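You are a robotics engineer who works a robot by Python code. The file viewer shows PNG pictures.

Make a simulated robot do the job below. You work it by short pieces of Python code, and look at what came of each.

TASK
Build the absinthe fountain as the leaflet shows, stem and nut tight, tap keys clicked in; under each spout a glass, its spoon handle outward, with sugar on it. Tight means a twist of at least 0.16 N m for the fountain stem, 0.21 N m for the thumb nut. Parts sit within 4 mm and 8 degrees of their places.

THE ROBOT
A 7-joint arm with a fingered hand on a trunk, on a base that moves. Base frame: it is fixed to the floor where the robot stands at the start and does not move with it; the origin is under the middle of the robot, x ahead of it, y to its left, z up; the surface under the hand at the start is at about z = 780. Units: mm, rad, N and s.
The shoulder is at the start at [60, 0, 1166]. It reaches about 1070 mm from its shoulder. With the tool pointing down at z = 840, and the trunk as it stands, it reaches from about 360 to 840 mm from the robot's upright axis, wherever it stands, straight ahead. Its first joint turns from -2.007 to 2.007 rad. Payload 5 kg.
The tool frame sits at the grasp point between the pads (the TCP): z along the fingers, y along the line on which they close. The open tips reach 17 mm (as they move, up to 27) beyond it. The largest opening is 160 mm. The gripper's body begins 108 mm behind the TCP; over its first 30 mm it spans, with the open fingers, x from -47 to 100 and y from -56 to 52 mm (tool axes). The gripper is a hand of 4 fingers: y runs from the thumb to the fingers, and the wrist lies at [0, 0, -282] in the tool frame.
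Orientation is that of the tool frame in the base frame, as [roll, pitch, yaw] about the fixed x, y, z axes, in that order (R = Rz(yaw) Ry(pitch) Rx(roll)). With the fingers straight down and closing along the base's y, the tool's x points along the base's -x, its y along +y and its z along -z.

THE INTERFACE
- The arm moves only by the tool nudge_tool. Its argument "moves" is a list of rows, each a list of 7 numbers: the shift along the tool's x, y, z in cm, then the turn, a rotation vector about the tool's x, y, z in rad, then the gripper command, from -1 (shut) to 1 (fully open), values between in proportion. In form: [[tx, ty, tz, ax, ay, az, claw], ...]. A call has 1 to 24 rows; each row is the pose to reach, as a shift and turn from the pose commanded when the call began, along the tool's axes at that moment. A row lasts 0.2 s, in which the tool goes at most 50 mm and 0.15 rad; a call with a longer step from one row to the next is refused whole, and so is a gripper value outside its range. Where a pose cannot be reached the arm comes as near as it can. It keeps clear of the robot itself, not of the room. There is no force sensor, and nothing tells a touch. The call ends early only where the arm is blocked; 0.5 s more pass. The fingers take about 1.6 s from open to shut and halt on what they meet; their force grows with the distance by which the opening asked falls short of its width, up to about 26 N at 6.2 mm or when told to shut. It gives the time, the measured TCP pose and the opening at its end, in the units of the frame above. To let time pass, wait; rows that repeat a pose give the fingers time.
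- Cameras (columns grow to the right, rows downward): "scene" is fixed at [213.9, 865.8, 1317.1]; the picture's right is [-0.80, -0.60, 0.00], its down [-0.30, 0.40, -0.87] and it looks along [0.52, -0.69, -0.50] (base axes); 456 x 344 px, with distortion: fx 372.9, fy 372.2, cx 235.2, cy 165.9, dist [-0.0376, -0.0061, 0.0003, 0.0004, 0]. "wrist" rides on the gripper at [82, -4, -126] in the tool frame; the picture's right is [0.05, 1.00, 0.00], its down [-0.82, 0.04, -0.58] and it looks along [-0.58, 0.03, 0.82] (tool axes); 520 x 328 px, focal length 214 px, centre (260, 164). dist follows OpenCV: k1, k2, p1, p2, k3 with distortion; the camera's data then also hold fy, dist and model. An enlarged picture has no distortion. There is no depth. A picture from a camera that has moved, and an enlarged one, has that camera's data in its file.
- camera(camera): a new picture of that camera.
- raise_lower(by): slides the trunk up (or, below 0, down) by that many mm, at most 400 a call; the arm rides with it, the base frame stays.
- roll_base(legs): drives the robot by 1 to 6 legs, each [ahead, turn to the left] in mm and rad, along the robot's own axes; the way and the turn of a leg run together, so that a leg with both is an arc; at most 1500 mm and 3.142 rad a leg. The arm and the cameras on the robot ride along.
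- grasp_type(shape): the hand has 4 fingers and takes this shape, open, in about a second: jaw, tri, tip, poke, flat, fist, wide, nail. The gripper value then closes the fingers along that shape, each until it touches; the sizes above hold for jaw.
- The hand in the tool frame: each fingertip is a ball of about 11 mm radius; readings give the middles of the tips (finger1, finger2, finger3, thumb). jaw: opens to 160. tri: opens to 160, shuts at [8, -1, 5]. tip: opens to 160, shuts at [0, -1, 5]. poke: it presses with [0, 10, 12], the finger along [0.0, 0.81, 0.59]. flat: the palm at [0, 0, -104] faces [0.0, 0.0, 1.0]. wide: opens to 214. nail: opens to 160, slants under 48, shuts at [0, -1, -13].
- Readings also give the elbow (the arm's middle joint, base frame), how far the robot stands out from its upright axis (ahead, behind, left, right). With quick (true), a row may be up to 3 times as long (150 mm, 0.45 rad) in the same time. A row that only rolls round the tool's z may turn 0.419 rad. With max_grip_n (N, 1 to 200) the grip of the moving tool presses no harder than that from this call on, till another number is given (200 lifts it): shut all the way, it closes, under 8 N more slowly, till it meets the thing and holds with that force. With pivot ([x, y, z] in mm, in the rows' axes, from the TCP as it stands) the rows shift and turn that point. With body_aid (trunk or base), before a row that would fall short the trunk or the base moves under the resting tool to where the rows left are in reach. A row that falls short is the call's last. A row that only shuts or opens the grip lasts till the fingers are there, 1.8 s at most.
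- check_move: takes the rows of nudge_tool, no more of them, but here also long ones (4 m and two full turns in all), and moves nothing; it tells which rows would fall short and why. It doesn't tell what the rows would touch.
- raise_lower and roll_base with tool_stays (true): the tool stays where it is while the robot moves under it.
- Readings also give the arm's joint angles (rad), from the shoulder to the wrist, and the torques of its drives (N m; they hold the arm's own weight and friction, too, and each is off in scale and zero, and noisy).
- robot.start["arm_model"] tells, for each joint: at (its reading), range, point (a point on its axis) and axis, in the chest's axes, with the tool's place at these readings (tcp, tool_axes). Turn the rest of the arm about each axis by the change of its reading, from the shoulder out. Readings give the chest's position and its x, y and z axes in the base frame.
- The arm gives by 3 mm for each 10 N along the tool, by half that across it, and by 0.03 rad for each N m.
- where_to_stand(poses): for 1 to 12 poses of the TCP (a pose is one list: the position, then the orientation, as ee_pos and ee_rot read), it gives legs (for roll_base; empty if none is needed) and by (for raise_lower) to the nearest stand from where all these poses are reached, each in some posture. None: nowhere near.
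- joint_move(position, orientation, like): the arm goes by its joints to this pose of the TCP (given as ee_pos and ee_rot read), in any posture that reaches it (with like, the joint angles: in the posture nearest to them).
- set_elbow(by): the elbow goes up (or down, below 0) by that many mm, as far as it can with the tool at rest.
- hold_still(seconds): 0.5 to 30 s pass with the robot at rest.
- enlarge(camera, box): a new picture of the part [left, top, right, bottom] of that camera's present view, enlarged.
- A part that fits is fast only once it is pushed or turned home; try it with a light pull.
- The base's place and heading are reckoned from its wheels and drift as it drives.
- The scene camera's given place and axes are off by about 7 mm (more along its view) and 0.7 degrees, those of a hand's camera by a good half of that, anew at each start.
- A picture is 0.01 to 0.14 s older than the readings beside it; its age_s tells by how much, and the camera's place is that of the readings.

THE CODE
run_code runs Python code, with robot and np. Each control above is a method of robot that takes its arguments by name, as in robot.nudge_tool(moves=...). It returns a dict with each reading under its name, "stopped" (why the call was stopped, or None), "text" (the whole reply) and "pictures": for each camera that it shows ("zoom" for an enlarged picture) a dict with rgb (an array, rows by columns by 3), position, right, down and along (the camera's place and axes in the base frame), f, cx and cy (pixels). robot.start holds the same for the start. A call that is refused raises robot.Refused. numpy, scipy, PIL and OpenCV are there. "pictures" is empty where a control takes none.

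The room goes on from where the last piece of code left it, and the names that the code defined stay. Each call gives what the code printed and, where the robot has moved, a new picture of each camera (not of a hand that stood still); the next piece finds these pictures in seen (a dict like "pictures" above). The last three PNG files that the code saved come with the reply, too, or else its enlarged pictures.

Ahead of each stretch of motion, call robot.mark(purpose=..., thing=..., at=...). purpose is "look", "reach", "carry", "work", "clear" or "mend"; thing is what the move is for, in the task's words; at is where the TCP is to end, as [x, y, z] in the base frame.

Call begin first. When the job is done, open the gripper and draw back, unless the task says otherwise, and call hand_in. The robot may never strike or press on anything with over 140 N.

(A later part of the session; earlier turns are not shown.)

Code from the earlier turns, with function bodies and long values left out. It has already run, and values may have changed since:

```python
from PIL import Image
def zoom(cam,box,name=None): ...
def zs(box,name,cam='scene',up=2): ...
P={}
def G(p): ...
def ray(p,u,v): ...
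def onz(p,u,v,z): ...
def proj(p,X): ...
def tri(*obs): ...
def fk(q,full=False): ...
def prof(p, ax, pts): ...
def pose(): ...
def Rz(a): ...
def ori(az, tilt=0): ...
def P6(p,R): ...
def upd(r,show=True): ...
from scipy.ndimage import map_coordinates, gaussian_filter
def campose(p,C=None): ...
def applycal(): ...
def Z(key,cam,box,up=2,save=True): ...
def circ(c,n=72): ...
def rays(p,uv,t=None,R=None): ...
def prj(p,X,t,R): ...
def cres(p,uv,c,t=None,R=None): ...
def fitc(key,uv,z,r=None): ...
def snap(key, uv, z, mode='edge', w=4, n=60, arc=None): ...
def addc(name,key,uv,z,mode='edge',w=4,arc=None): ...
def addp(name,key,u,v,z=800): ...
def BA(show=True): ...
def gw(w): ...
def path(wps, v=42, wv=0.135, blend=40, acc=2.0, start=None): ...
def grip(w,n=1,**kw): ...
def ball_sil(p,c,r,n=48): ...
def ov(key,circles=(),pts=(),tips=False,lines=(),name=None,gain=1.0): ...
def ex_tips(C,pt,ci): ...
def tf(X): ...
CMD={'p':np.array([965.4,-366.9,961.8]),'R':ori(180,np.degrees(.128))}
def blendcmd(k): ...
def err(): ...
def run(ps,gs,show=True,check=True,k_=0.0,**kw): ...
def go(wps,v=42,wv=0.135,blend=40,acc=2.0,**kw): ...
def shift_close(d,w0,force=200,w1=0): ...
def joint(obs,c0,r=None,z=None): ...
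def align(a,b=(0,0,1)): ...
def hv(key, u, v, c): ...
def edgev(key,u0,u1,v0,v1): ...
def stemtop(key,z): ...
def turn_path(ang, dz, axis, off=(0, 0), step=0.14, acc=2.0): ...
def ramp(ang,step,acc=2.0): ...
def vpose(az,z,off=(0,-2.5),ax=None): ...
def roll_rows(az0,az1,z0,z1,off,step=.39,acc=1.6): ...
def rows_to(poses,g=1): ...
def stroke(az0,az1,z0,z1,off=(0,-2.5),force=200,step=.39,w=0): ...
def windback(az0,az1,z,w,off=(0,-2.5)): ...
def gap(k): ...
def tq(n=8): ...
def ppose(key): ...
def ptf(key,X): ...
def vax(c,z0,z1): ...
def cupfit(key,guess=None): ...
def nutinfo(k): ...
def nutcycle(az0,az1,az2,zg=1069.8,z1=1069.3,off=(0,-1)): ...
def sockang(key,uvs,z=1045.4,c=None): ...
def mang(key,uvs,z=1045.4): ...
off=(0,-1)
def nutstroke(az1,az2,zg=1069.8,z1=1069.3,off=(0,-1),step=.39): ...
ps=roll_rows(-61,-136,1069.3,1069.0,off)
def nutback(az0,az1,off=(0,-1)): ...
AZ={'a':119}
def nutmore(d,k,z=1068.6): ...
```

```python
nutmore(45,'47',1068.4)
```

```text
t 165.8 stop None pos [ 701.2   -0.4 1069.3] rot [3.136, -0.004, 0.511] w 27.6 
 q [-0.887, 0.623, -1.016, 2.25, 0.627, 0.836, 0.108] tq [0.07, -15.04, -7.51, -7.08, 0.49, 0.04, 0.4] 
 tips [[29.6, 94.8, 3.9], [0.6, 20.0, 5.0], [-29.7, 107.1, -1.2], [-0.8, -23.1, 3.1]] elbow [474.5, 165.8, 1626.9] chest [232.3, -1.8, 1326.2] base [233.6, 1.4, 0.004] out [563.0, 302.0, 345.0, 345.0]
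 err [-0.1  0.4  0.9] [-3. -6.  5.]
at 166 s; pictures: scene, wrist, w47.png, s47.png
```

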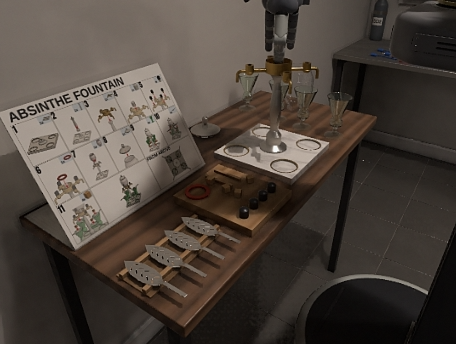

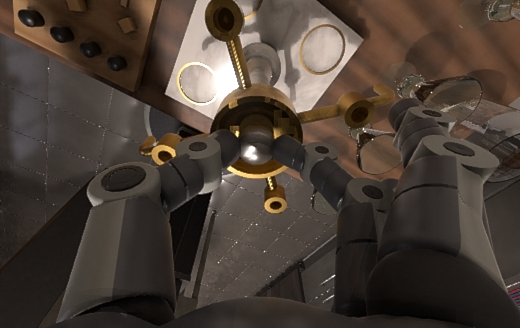

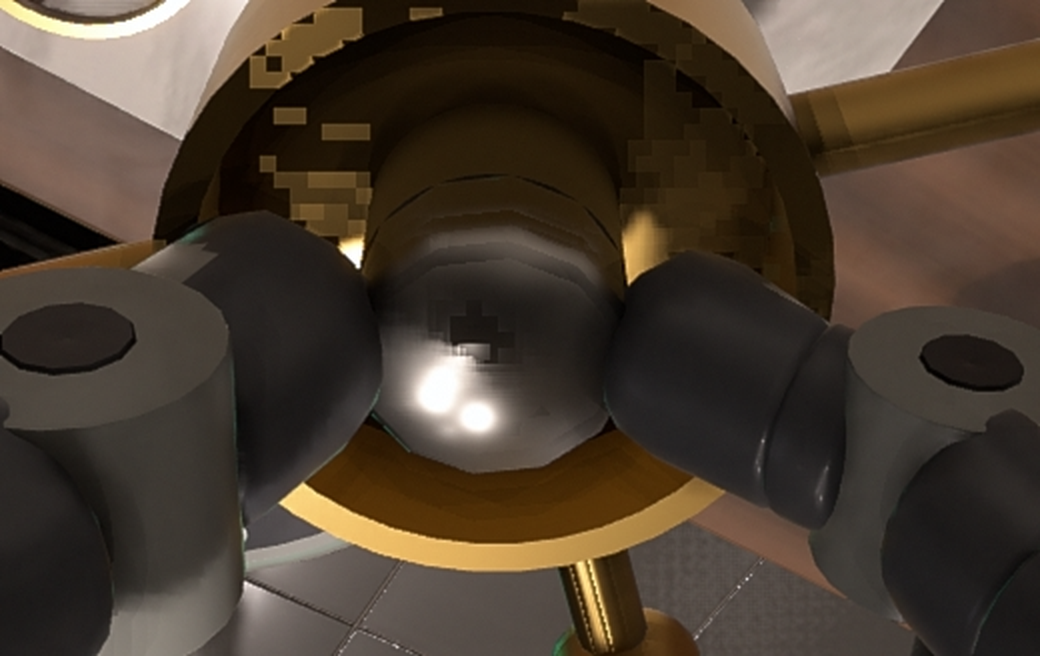

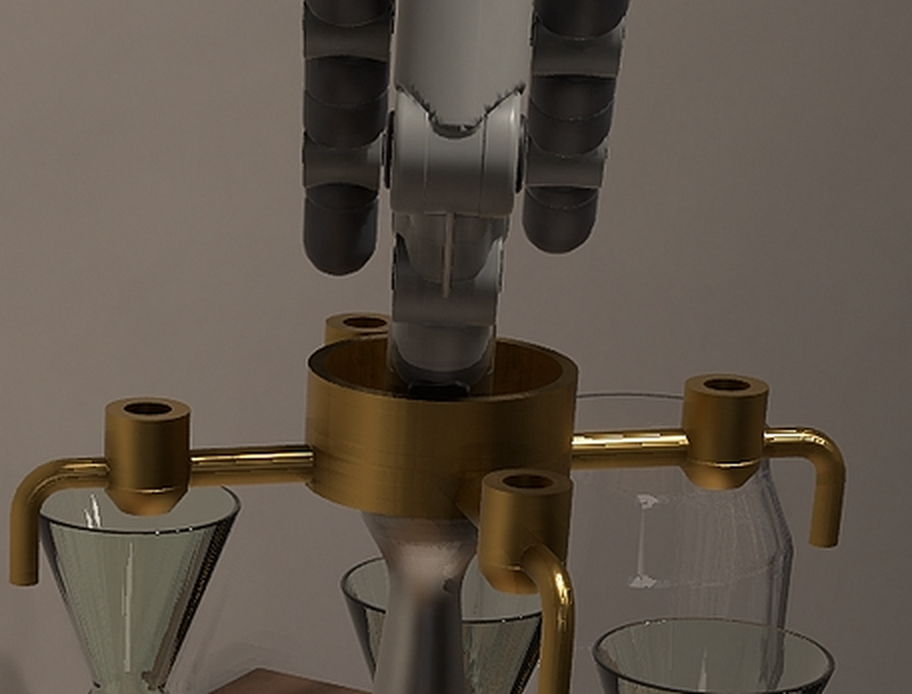

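```python
nutmore(10,'48',1068.3)
```

```text
t 166.7 stop None pos [ 701.2   -0.6 1069.3] rot [3.137, -0.003, 0.342] w 27.6 
 q [-0.913, 0.649, -1.052, 2.25, 0.658, 0.864, 0.236] tq [1.02, -14.54, -8.6, -7.28, 0.36, -0.39, 0.57] 
 tips [[29.6, 94.8, 3.9], [0.6, 20.0, 5.0], [-29.7, 107.1, -1.2], [-0.8, -23.1, 3.1]] elbow [474.2, 172.6, 1624.6] chest [232.2, -1.6, 1326.2] base [233.6, 1.4, 0.004] out [570.0, 302.0, 345.0, 345.0]
 err [0.1 0.2 1. ] [-3. -4. 10.]
at 167 s; pictures: scene, wrist, w48.png, s48.png
```

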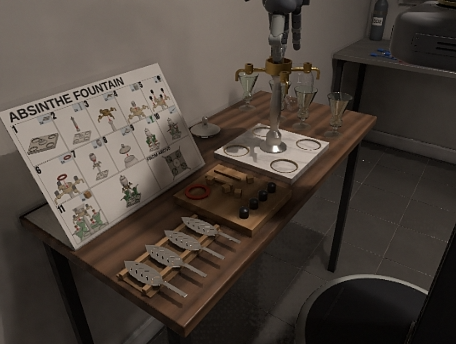

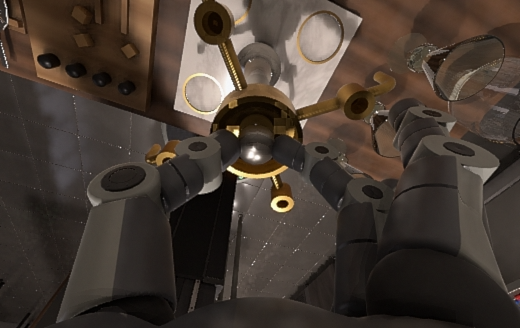

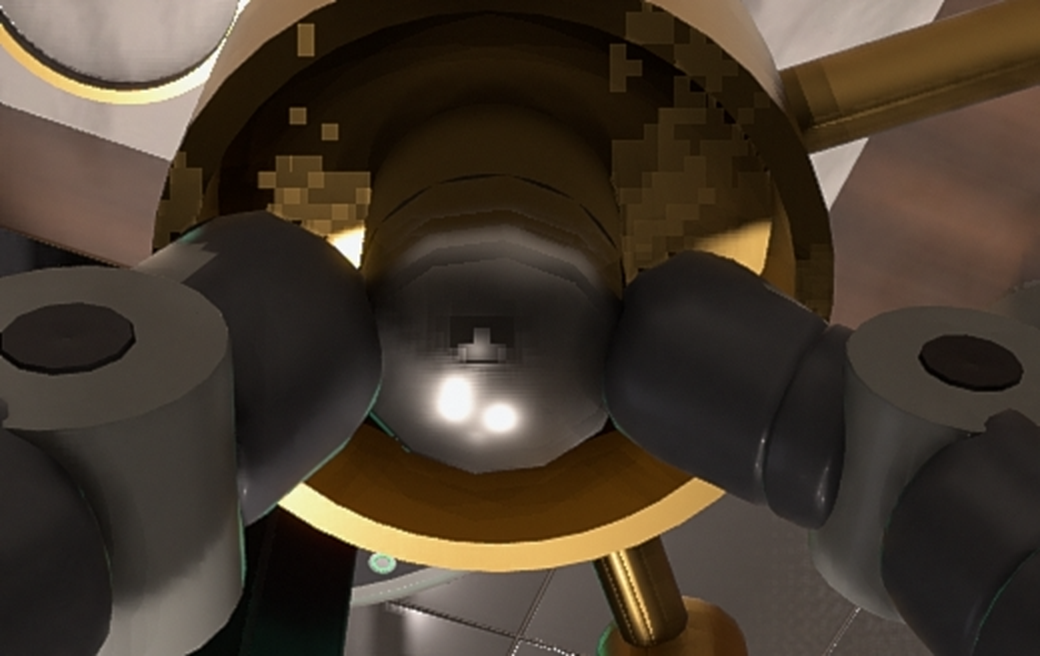

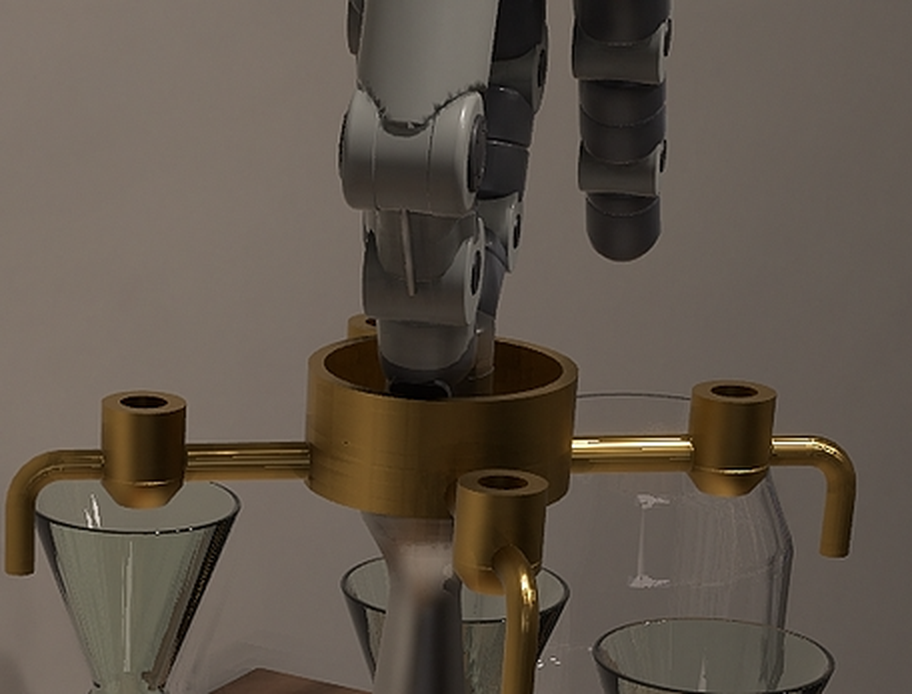

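```python
Z('s48b','scene',[210,110,335,195],save=False);Z('s48c','scene',[250,112,300,156],save=False)
ims=[np.array(Image.fromarray(P[k]['rgb'][170:330,385:545]).resize((480,480),Image.LANCZOS)) for k in('s20','s40b','s48b')]
Image.fromarray(np.hstack(ims)).save('a.png')
ims=[np.array(Image.fromarray(P[k]['rgb'][250:550,285:585]).resize((600,600),Image.LANCZOS)) for k in('s19','s48c')]
Image.fromarray(np.hstack(ims)).save('b.png')
Z('w48','wrist',[130,0,390,230])
```

```text
at 167 s; pictures: a.png, b.png, w48.png
```

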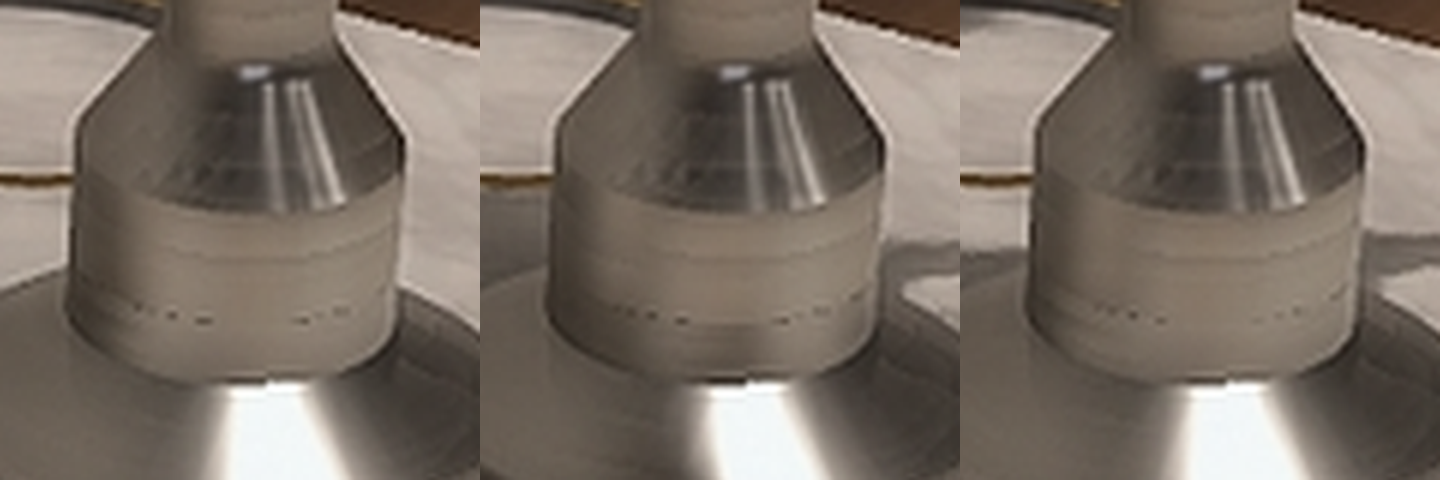

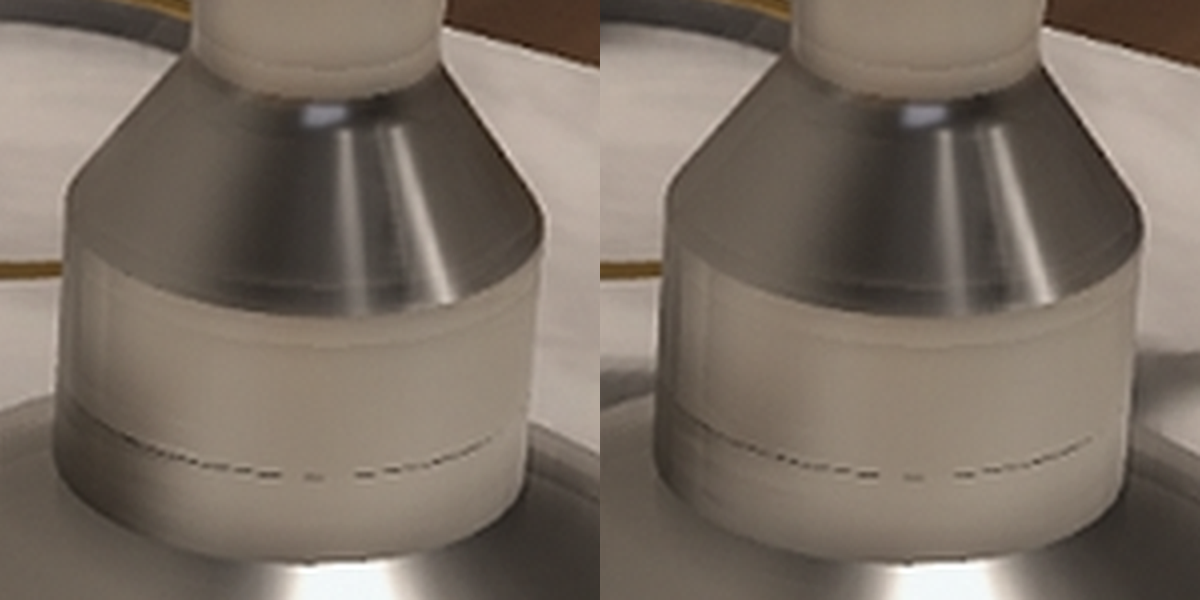

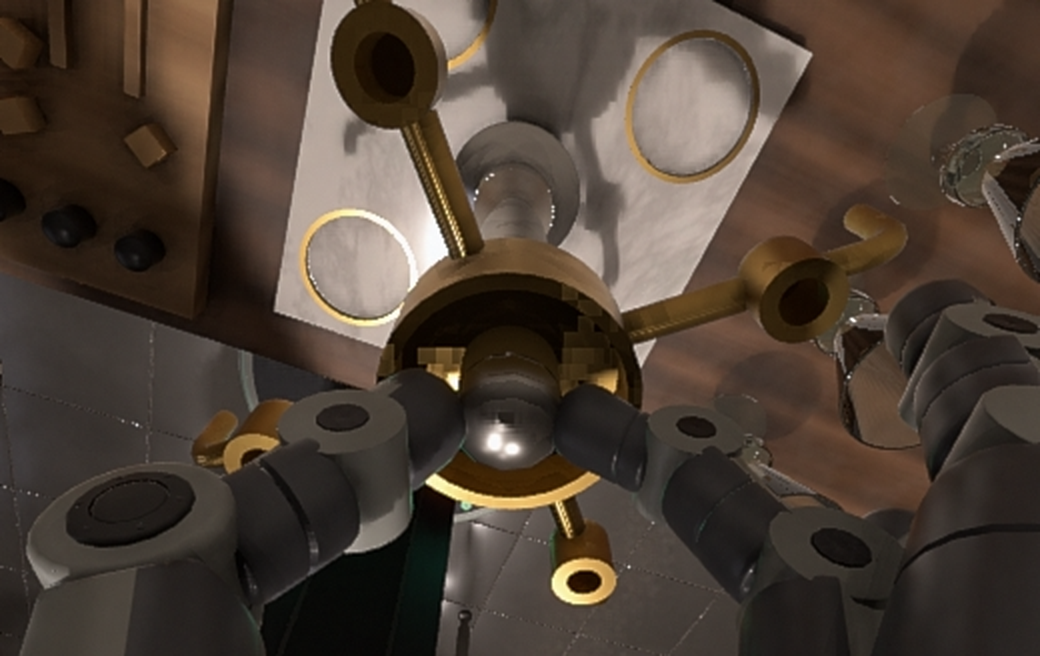

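```python
def unwrap(key,c=(699.3,-0.3)):
    p=G(key);az0=np.arctan2(p['position'][1]-c[1],p['position'][0]-c[0])
    A=np.radians(np.arange(-70,70.1,.5));zz=np.arange(825.5,851,.15);rr=np.interp(zz,[825,836.3,852],[22,22,11.8])
    X=np.stack([c[0]+rr[:,None]*np.cos(az0+A),c[1]+rr[:,None]*np.sin(az0+A),np.repeat(zz[:,None],len(A),1)],-1)
    uv=proj(p,X);im=p['rgb'].astype(float).mean(2);I=map_coordinates(im,[uv[...,1],uv[...,0]],order=1)
    H=I/gaussian_filter(I,(7,1))-1;return np.clip(gaussian_filter(H,(.8,2)),-.06,.06)[::-1]
acc=np.mean([zoom('scene',[250,112,300,156])['rgb'].astype(float) for _ in range(1)],0)
U={k:unwrap(k) for k in('s19','s20','s40b','s48b','s48c')}
Image.fromarray(np.uint8(np.vstack([np.hstack([U[k] for k in('s20','s40b','s48b')]),np.hstack([U['s19'],U['s48c'],U['s48c']*0])])*2000+128)).resize((1264,510)).save('a.png')
def xc(a,b):
    a=U[a]-U[a].mean(1,keepdims=True);b=U[b]-U[b].mean(1,keepdims=True)
    for rows in(slice(0,90),slice(110,160)):
        s=[np.mean(a[rows,40:-40]*np.roll(b,-k,1)[rows,40:-40])*1e5 for k in range(-32,33,4)];print(np.round(s,1))
print(np.arange(-32,33,4)/2)
for a,b in(('s20','s40b'),('s40b','s48b'),('s19','s48c')): print(a,b);xc(a,b)
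```

```text
[-16. -14. -12. -10.  -8.  -6.  -4.  -2.   0.   2.   4.   6.   8.  10.  12.  14.  16.]
s20 s40b
[15.3 17.2 19.5 24.7 32.4 38.4 41.3 45.5 49.7 48.8 43.5 35.4 27.  22.  20.9 20.  16.2]
[3.6 3.8 3.9 4.1 4.2 4.  4.  4.8 5.6 5.4 4.7 4.3 4.3 4.2 3.8 3.3 3.1]
s40b s48b
[18.4 22.1 22.8 23.9 29.3 37.8 45.1 49.8 50.6 45.8 40.8 37.3 31.2 23.3 17.7 14.7 11.7]
[3.8 3.7 3.8 4.1 4.1 3.9 4.3 5.2 5.5 4.6 3.7 3.6 3.5 3.3 2.9 2.5 2.1]
s19 s48c
[ 6.2  8.4 10.1 12.  15.3 20.1 26.6 35.  40.2 35.5 27.6 21.1 15.6 11.7  9.3  7.4  5.2]
[0.1 0.1 0.2 0.2 0.2 0.2 0.2 0.3 0.3 0.3 0.3 0.3 0.3 0.3 0.2 0.2 0.1]
at 167 s; pictures: a.png
```

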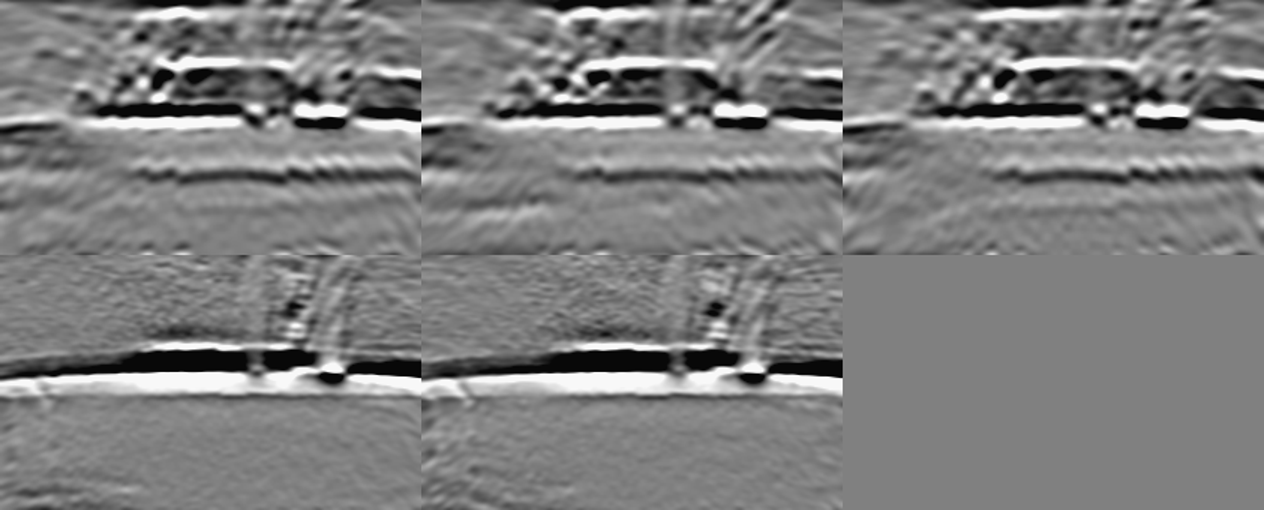

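```python
def sock_u(key):
    # near socket's hole centre in the scene zoom, and the manifold's angle from it
    im=G(key)['rgb'].astype(float).sum(2);box=im[470:494,440:600];m=(box<box.min()+.35*(np.median(box[:,:])-box.min()))
    from scipy.ndimage import label
    L,n=label(m);k=np.argmax([(L==i+1).sum() for i in range(n)])+1;v,u=np.nonzero(L==k);return u.mean()+440,v.mean()+470
for k in('s29','s41','s46','s47','s48'): print(k,sock_u(k))
robot.mark(purpose='mend',thing='thumb nut',at=[700,0,1068.5])
nutmore(-8,'49',1068.6);print(sock_u('s49'))
```

```text
s29 (np.float64(522.3271604938271), np.float64(480.2695473251029))
s41 (np.float64(531.7065217391305), np.float64(484.07608695652175))
s46 (np.float64(532.1724137931035), np.float64(484.4367816091954))
s47 (np.float64(525.7853107344633), np.float64(481.5508474576271))
s48 (np.float64(501.0490463215259), np.float64(482.1798365122616))
t 167.4 stop None pos [ 701.4   -0.6 1069.3] rot [3.137, -0.004, 0.464] w 27.6 
 q [-0.89, 0.627, -1.021, 2.25, 0.635, 0.838, 0.147] tq [0.17, -14.61, -7.11, -7.42, -0.29, -0.91, -0.01] 
 tips [[29.6, 94.8, 3.9], [0.6, 20.0, 5.0], [-29.7, 107.1, -1.2], [-0.8, -23.1, 3.1]] elbow [474.2, 166.2, 1624.0] chest [232.2, -1.6, 1326.2] base [233.6, 1.4, 0.004] out [565.0, 302.0, 345.0, 345.0]
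 err [0.1 0.2 0.7] [-2. -6. -7.]
(np.float64(502.73756906077347), np.float64(482.1988950276243))
at 167 s; pictures: scene, wrist, w49.png, s49.png
```

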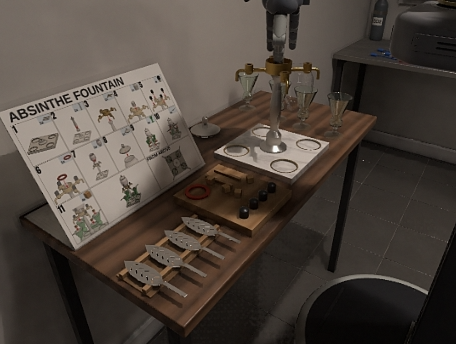

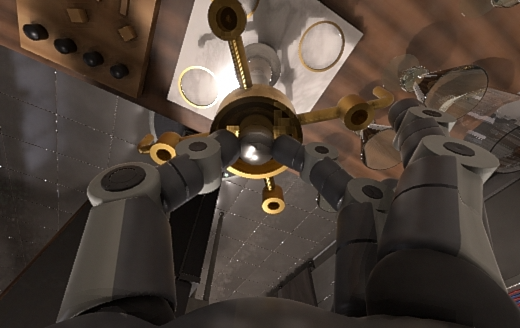

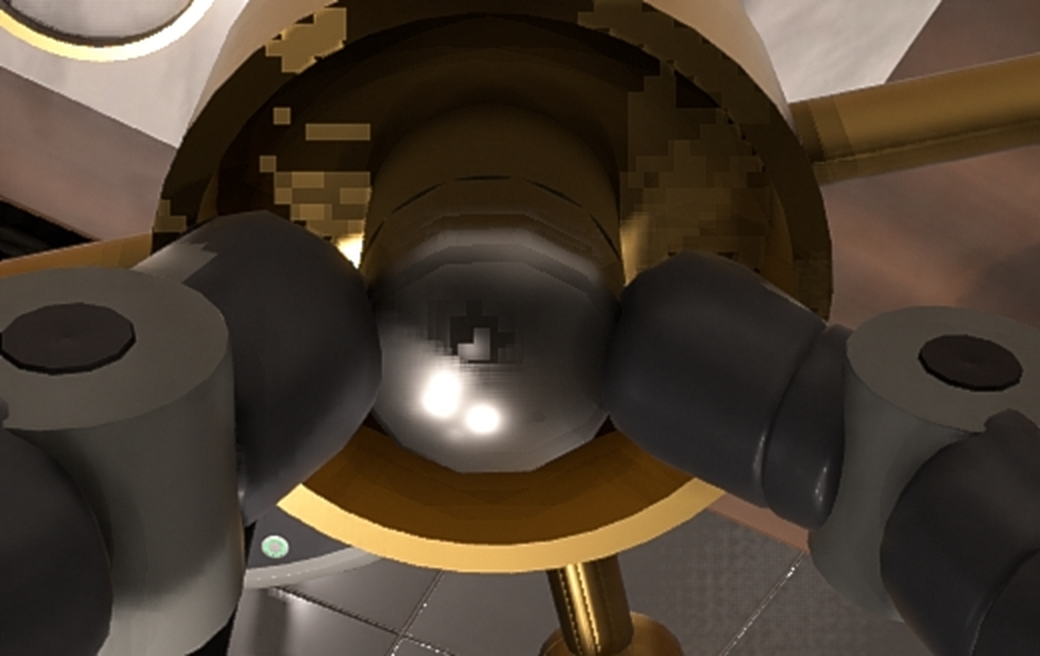

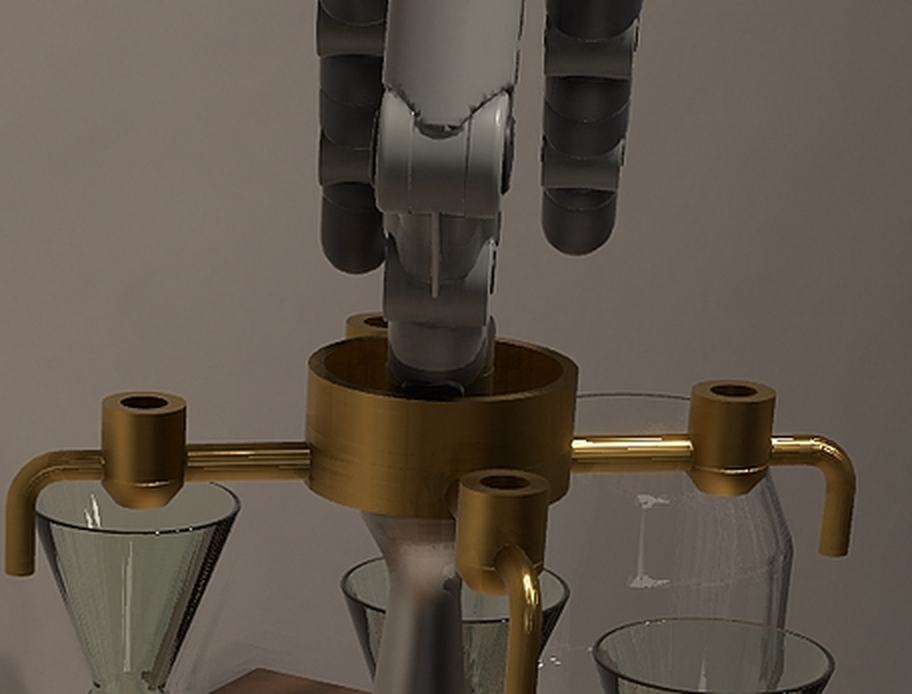

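```python
nutmore(-9,'50',1068.6);print(sock_u('s50'))
```

```text
t 168.3 stop None pos [ 701.4   -0.5 1069.4] rot [3.136, -0.002, 0.615] w 27.6 
 q [-0.867, 0.606, -0.991, 2.25, 0.609, 0.819, 0.023] tq [-0.19, -15.11, -6.55, -7.52, -0.07, -0.55, -0.11] 
 tips [[29.6, 94.8, 3.9], [0.6, 20.0, 5.0], [-29.7, 107.1, -1.2], [-0.8, -23.1, 3.1]] elbow [473.5, 157.3, 1631.1] chest [232.3, -1.8, 1326.2] base [233.6, 1.4, 0.004] out [564.0, 302.0, 345.0, 345.0]
 err [0.  0.2 0.8] [ -3.  -5. -13.]
(np.float64(507.95580110497235), np.float64(482.09944751381215))
at 168 s; pictures: scene, wrist, w50.png, s50.png
```

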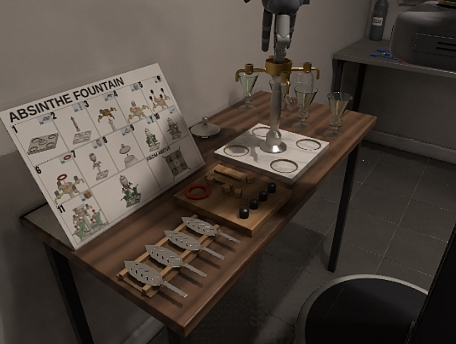

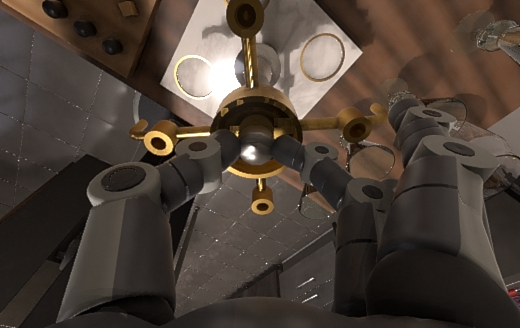

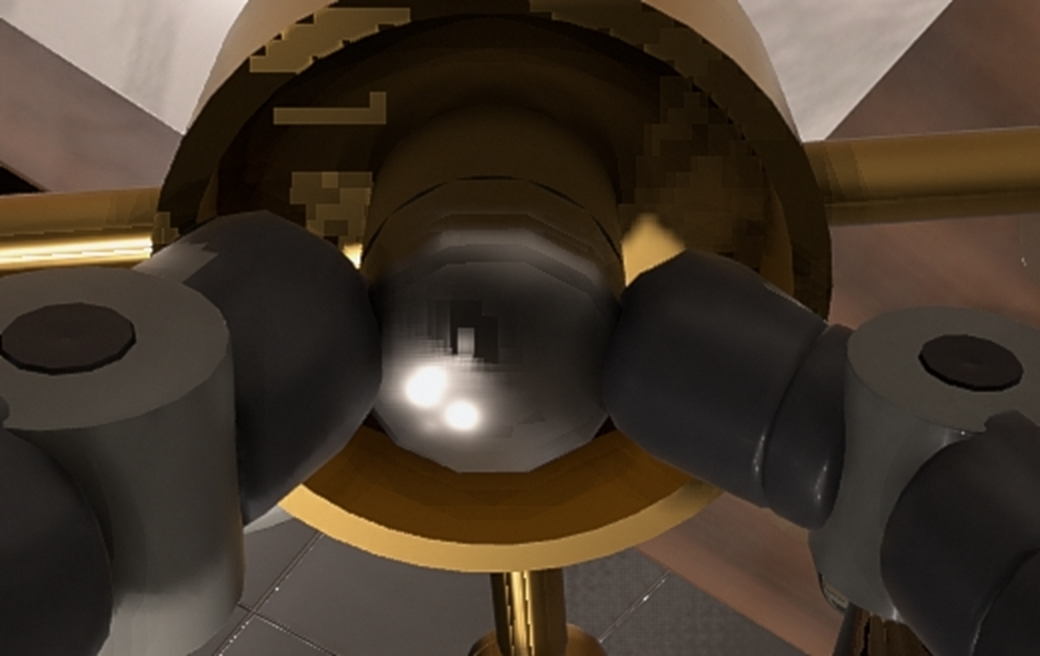

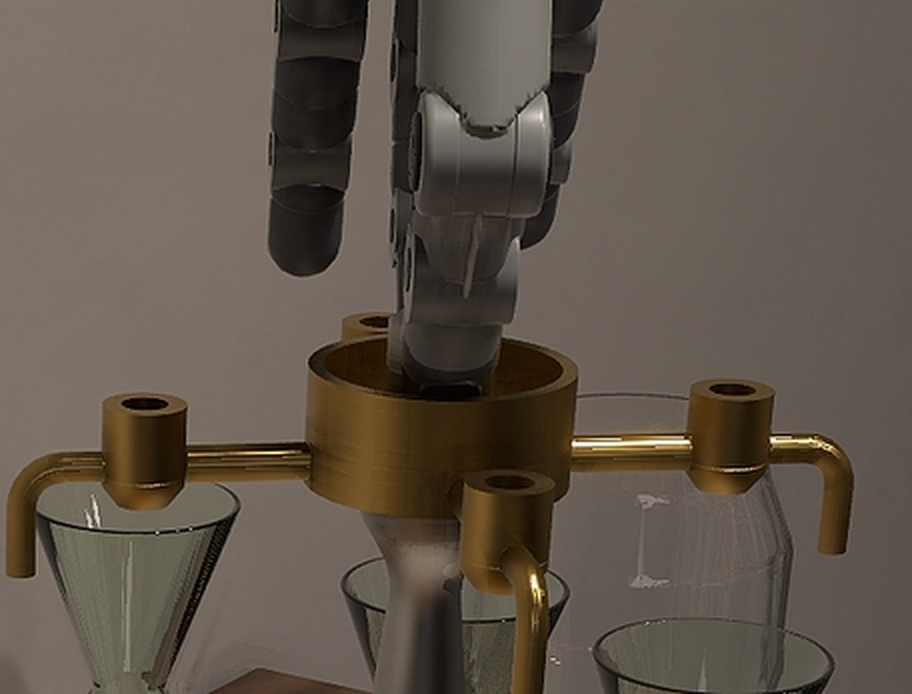

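```python
nutmore(-30,'51',1068.7);print(sock_u('s51'))
```

```text
t 169.4 stop None pos [ 701.6   -0.5 1069.5] rot [3.134, 0.0, 1.153] w 27.6 
 q [-0.75, 0.524, -0.845, 2.25, 0.49, 0.737, -0.372] tq [1.05, -15.5, -6.3, -7.8, -0.23, -0.83, 0.08] 
 tips [[29.6, 94.8, 3.9], [0.6, 20.0, 5.0], [-29.7, 107.1, -1.2], [-0.8, -23.1, 3.1]] elbow [471.0, 125.4, 1645.0] chest [232.2, -1.7, 1326.2] base [233.6, 1.4, 0.004] out [584.0, 302.0, 345.0, 345.0]
 err [-0.1 -0.2  0.8] [-3. -7.  1.]
(np.float64(507.079754601227), np.float64(481.94171779141107))
at 169 s; pictures: scene, wrist, w51.png, s51.png
```

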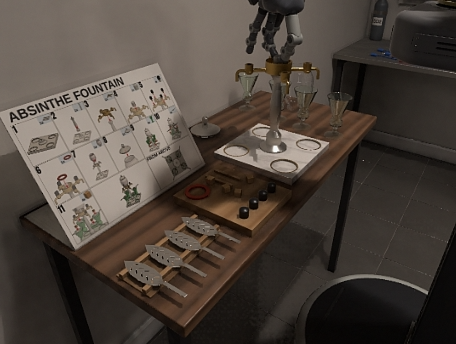

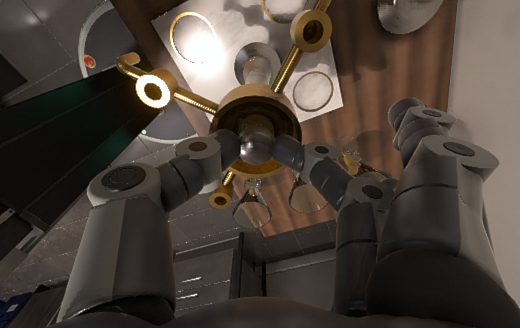

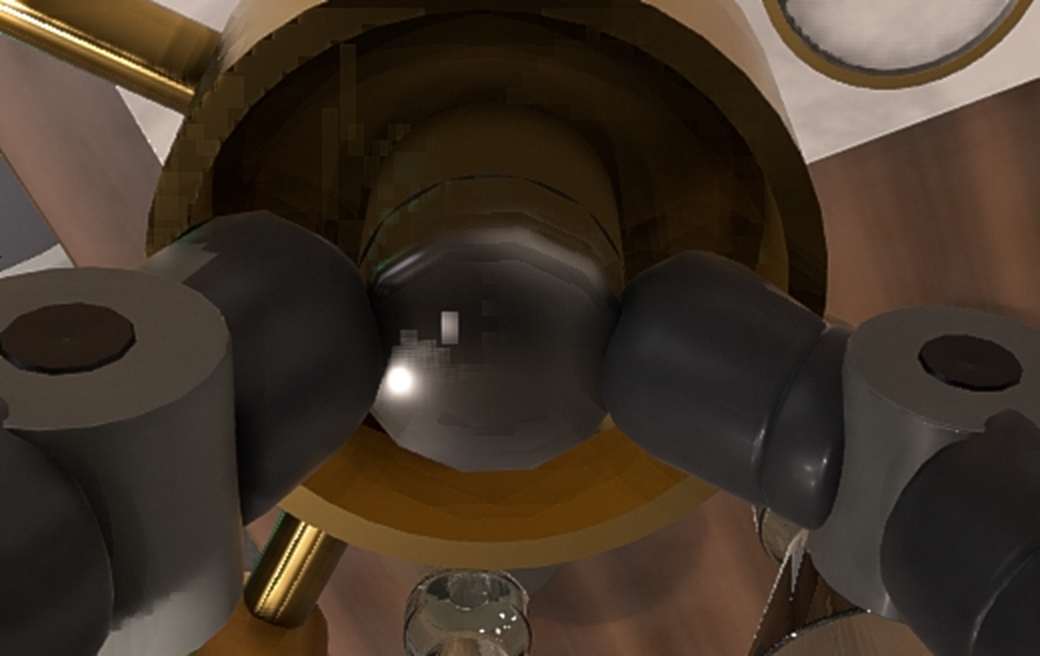

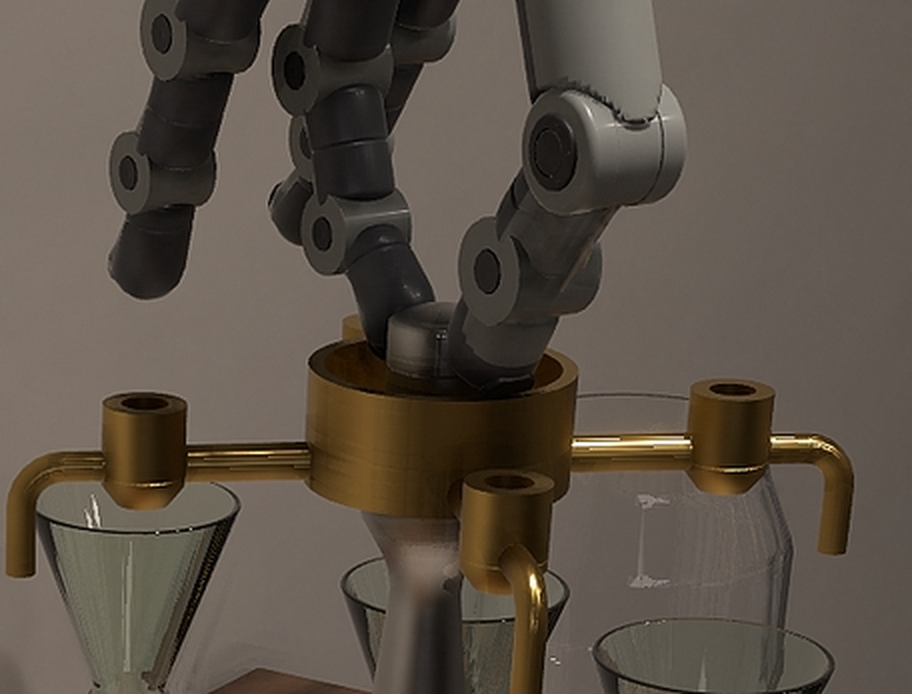

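```python
robot.mark(purpose='mend',thing='manifold with the four spouts',at=[700,0,1049])
p0=CMD['p'].copy();R=CMD['R'];o=(0,-1.5);AXM=np.array([700.2,-0.4])
ps=[(p0+[0,0,2],R),(p0+[0,0,8],R),vpose(72,1081,o),vpose(79,1082,o),vpose(85,1082,o,AXM),vpose(85,1082,o,AXM)]
r=run(ps,[-1,gw(34),gw(54),gw(74),gw(88),gw(92)])
assert r['width']>88
run([vpose(85,z,o,AXM) for z in(1077,1067,1057,1051,1049)],[gw(92)]*5)
```

```text
t 171.5 stop None pos [ 702.7   -1.1 1081.5] rot [3.138, -0.002, 1.483] w 91.2 
 q [-0.707, 0.466, -0.796, 2.246, 0.387, 0.737, -0.618] tq [-0.56, -14.05, -4.88, -7.2, -0.01, -0.1, 0.16] 
 tips [[30.0, 125.9, -15.4], [-0.2, 55.7, 6.7], [-29.7, 123.7, -15.8], [-0.4, -57.7, 3.6]] elbow [460.4, 109.4, 1659.0] chest [233.6, -1.4, 1326.7] base [233.6, 1.4, 0.004] out [611.0, 302.0, 345.0, 345.0]
 err [ 1.  -0.6 -0.5] [ 2. -4. -1.]
t 172.9 stop None pos [ 700.7   -2.  1049. ] rot [3.138, -0.002, 1.483] w 91.1 
 q [-0.63, 0.531, -0.709, 2.253, 0.496, 0.658, -0.674] tq [-0.33, -16.43, -4.22, -6.58, 0.27, -0.21, 0.06] 
 tips [[29.7, 124.3, -14.0], [-0.2, 55.7, 6.7], [-29.7, 123.7, -15.8], [-0.4, -57.7, 3.6]] elbow [485.9, 109.3, 1642.2] chest [233.6, -1.5, 1326.7] base [233.6, 1.4, 0.004] out [610.0, 302.0, 345.0, 345.0]
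 err [-1.  -1.5  0. ] [ 2. -4. -1.]
at 173 s; pictures: scene, wrist
```

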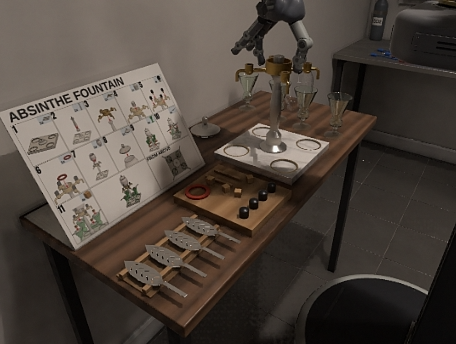

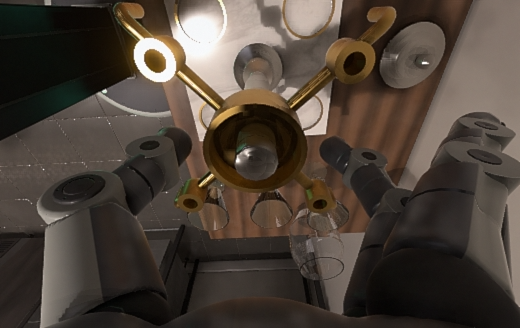

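```python
AXM=np.array([700.4,0.4])
ps=[vpose(85,1049,o,AXM)]*2+[vpose(85+a,1049,o,AXM) for a in(2,4.2,5.7)]
run(ps,[gw(80)]+[-1]*4,max_grip_n=12)
Z('w52','wrist',[130,0,390,230]);Z('s52','scene',[235,25,325,93]);print(sock_u('s52'))
```

```text
t 175.4 stop None pos [ 701.7   -0.8 1048.8] rot [3.138, -0.003, 1.575] w 64.5 
 q [-0.609, 0.524, -0.681, 2.25, 0.475, 0.649, -0.738] tq [0.23, -17.51, -3.95, -6.86, 0.1, -0.09, -0.03] 
 tips [[30.5, 98.5, 2.7], [0.2, 40.6, 6.5], [-30.6, 101.7, 2.2], [0.0, -45.7, 3.9]] elbow [488.0, 104.9, 1644.3] chest [233.6, -1.4, 1326.7] base [233.6, 1.4, 0.004] out [584.0, 302.0, 345.0, 345.0]
 err [-0.2 -1.2 -0.2] [ 3. -4. -8.]
(np.float64(536.5174129353234), np.float64(480.9004975124378))
at 175 s; pictures: scene, wrist, w52.png, s52.png
```

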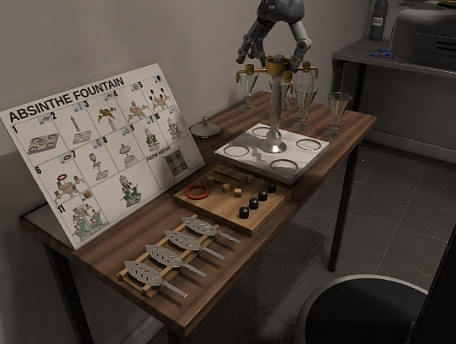

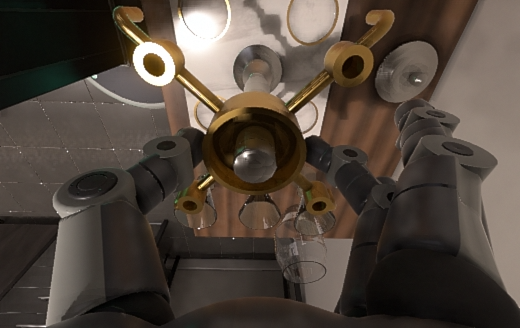

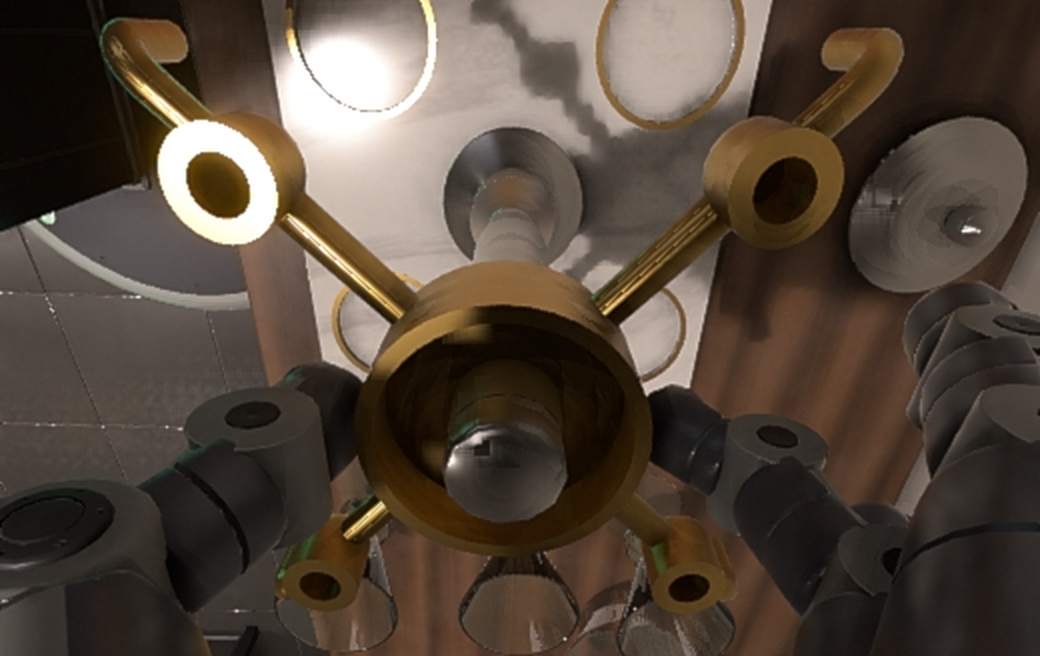

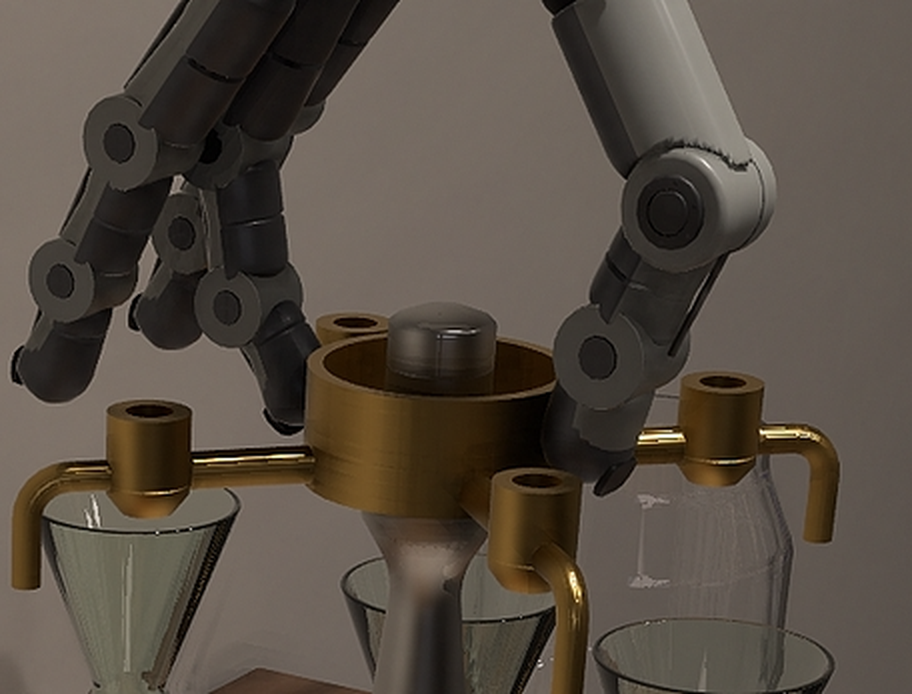

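```python
Z('w52n','wrist',[222,125,292,190],save=False);ov('w52n',gain=2.0)
def vang(key,pts,z=1065.3,c=None):
    X=np.array([onz(key,*q,z)[:2] for q in pts]);E=np.diff(X,axis=0);a=np.degrees(np.arctan2(E[:,1],E[:,0]))%30;return a.round(1),np.linalg.norm(E,axis=1).round(1)
ov('w51',gain=2.2);ov('w46',gain=2.2)
```

```text
at 175 s; pictures: w52n.png, w51.png, w46.png
```

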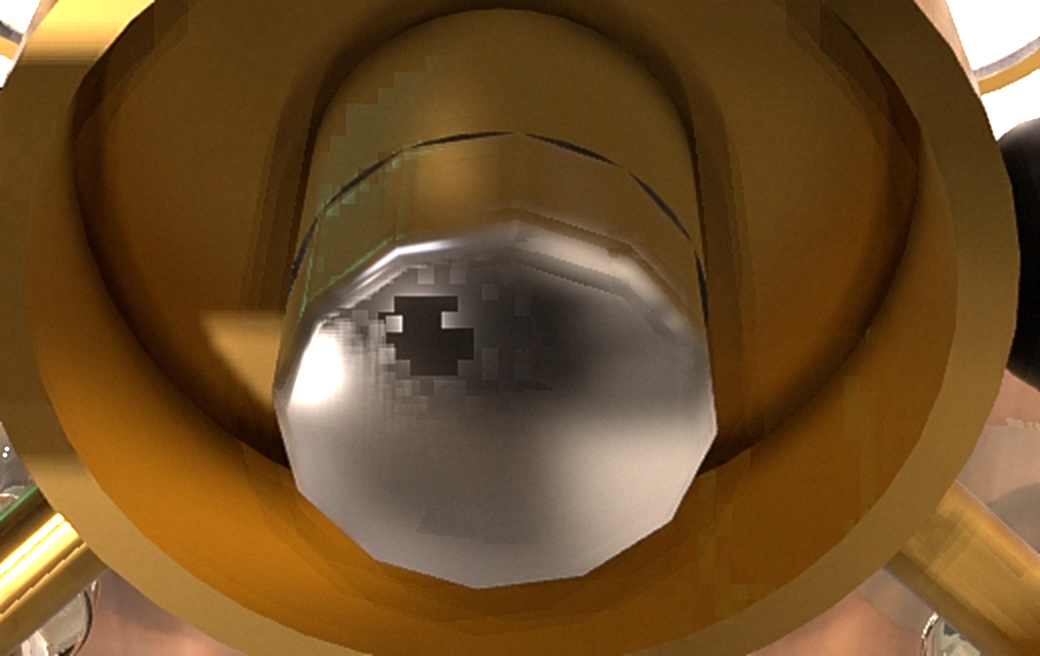

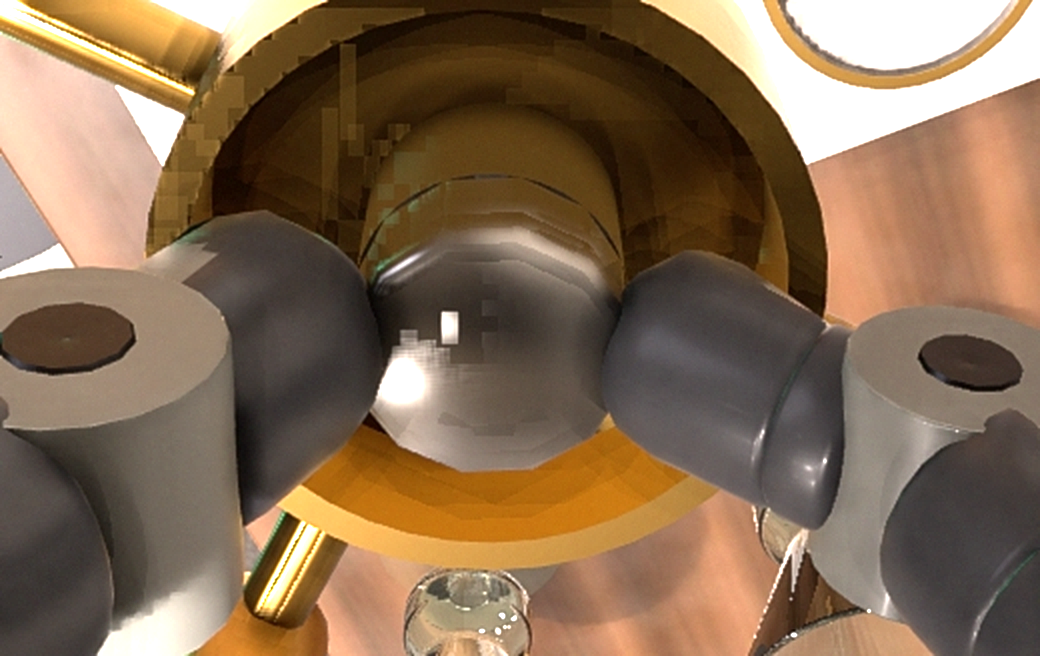

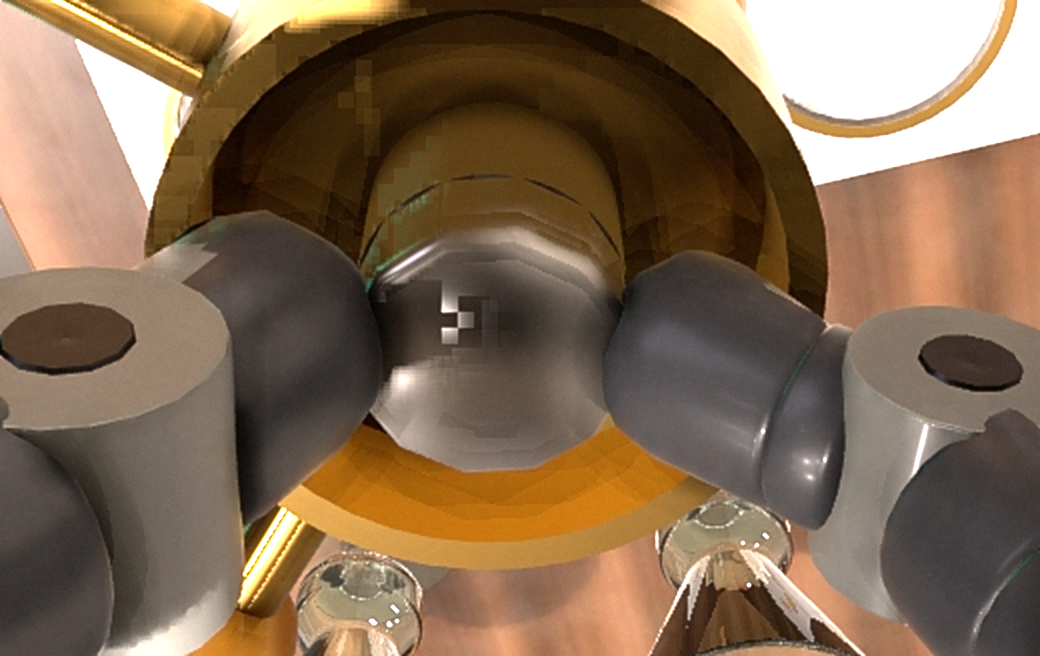

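```python
print('before',vang('w51',[(398,444),(464,470),(531,468),(586,440)]))
print('now',vang('w52n',[(275,398),(298,490),(375,560),(478,587),(583,575),(672,521),(717,431)]))
mang('w52',[(217,185),(785,191),(319,586),(686,588)])
```

```text
before (array([13. , 11.1, 11.2]), array([7.4, 6.8, 6.5]))
now (array([11. , 12.3, 14.4, 11.8, 11.9, 13.8]), array([7.3, 7.5, 7.2, 7.1, 7.4, 7.7]))
[ 699.735   -2.098 1045.4  ] [48.002 47.743 47.931 47.677] 47.838177812585144 [78.991 79.332 78.885 78.731]
at 175 s; pictures: none, as the robot has not moved
```

```python
p0=CMD['p'].copy();R=CMD['R']
ps=[(p0,R),(p0+[0,0,10],R),(p0+[0,0,24],R),vpose(96,1081,off),vpose(102,1081,off),vpose(102,1081,off)]
r=run(ps,[gw(84),gw(84),gw(84),gw(75),gw(55),gw(33)],max_grip_n=200,show=False)
robot.mark(purpose='work',thing='thumb nut',at=[700,0,1068.5])
ps=[vpose(102,1076,off),vpose(102,1072.5,off),vpose(102,1069,off),vpose(102,1068.9,off)]+roll_rows(102,68,1068.9,1068.7,off,.2)
run(ps,[gw(33),gw(29.5),gw(26)]+[-1]*(len(ps)-3));AZ['a']=68
Z('w53','wrist',[200,100,320,190]);Z('s53','scene',[235,25,325,93]);print(sock_u('s53'))
```

```text
t 181.6 stop None pos [ 701.7   -1.4 1069.3] rot [3.137, -0.002, 1.188] w 26.7 
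 q [-0.754, 0.527, -0.85, 2.248, 0.494, 0.744, -0.414] tq [-0.22, -15.36, -6.08, -7.81, 0.49, 0.01, 0.34] 
 tips [[30.5, 102.6, 1.7], [-0.1, 19.9, 5.3], [-30.5, 95.7, 4.6], [-0.3, -22.3, 2.8]] elbow [472.7, 127.8, 1646.8] chest [232.6, -0.3, 1325.3] base [233.6, 1.4, 0.004] out [593.0, 302.0, 345.0, 345.0]
 err [-0.  -1.1  0.6] [ 0. -5.  1.]
(np.float64(533.3373493975904), np.float64(484.96385542168673))
at 182 s; pictures: scene, wrist, w53.png, s53.png
```

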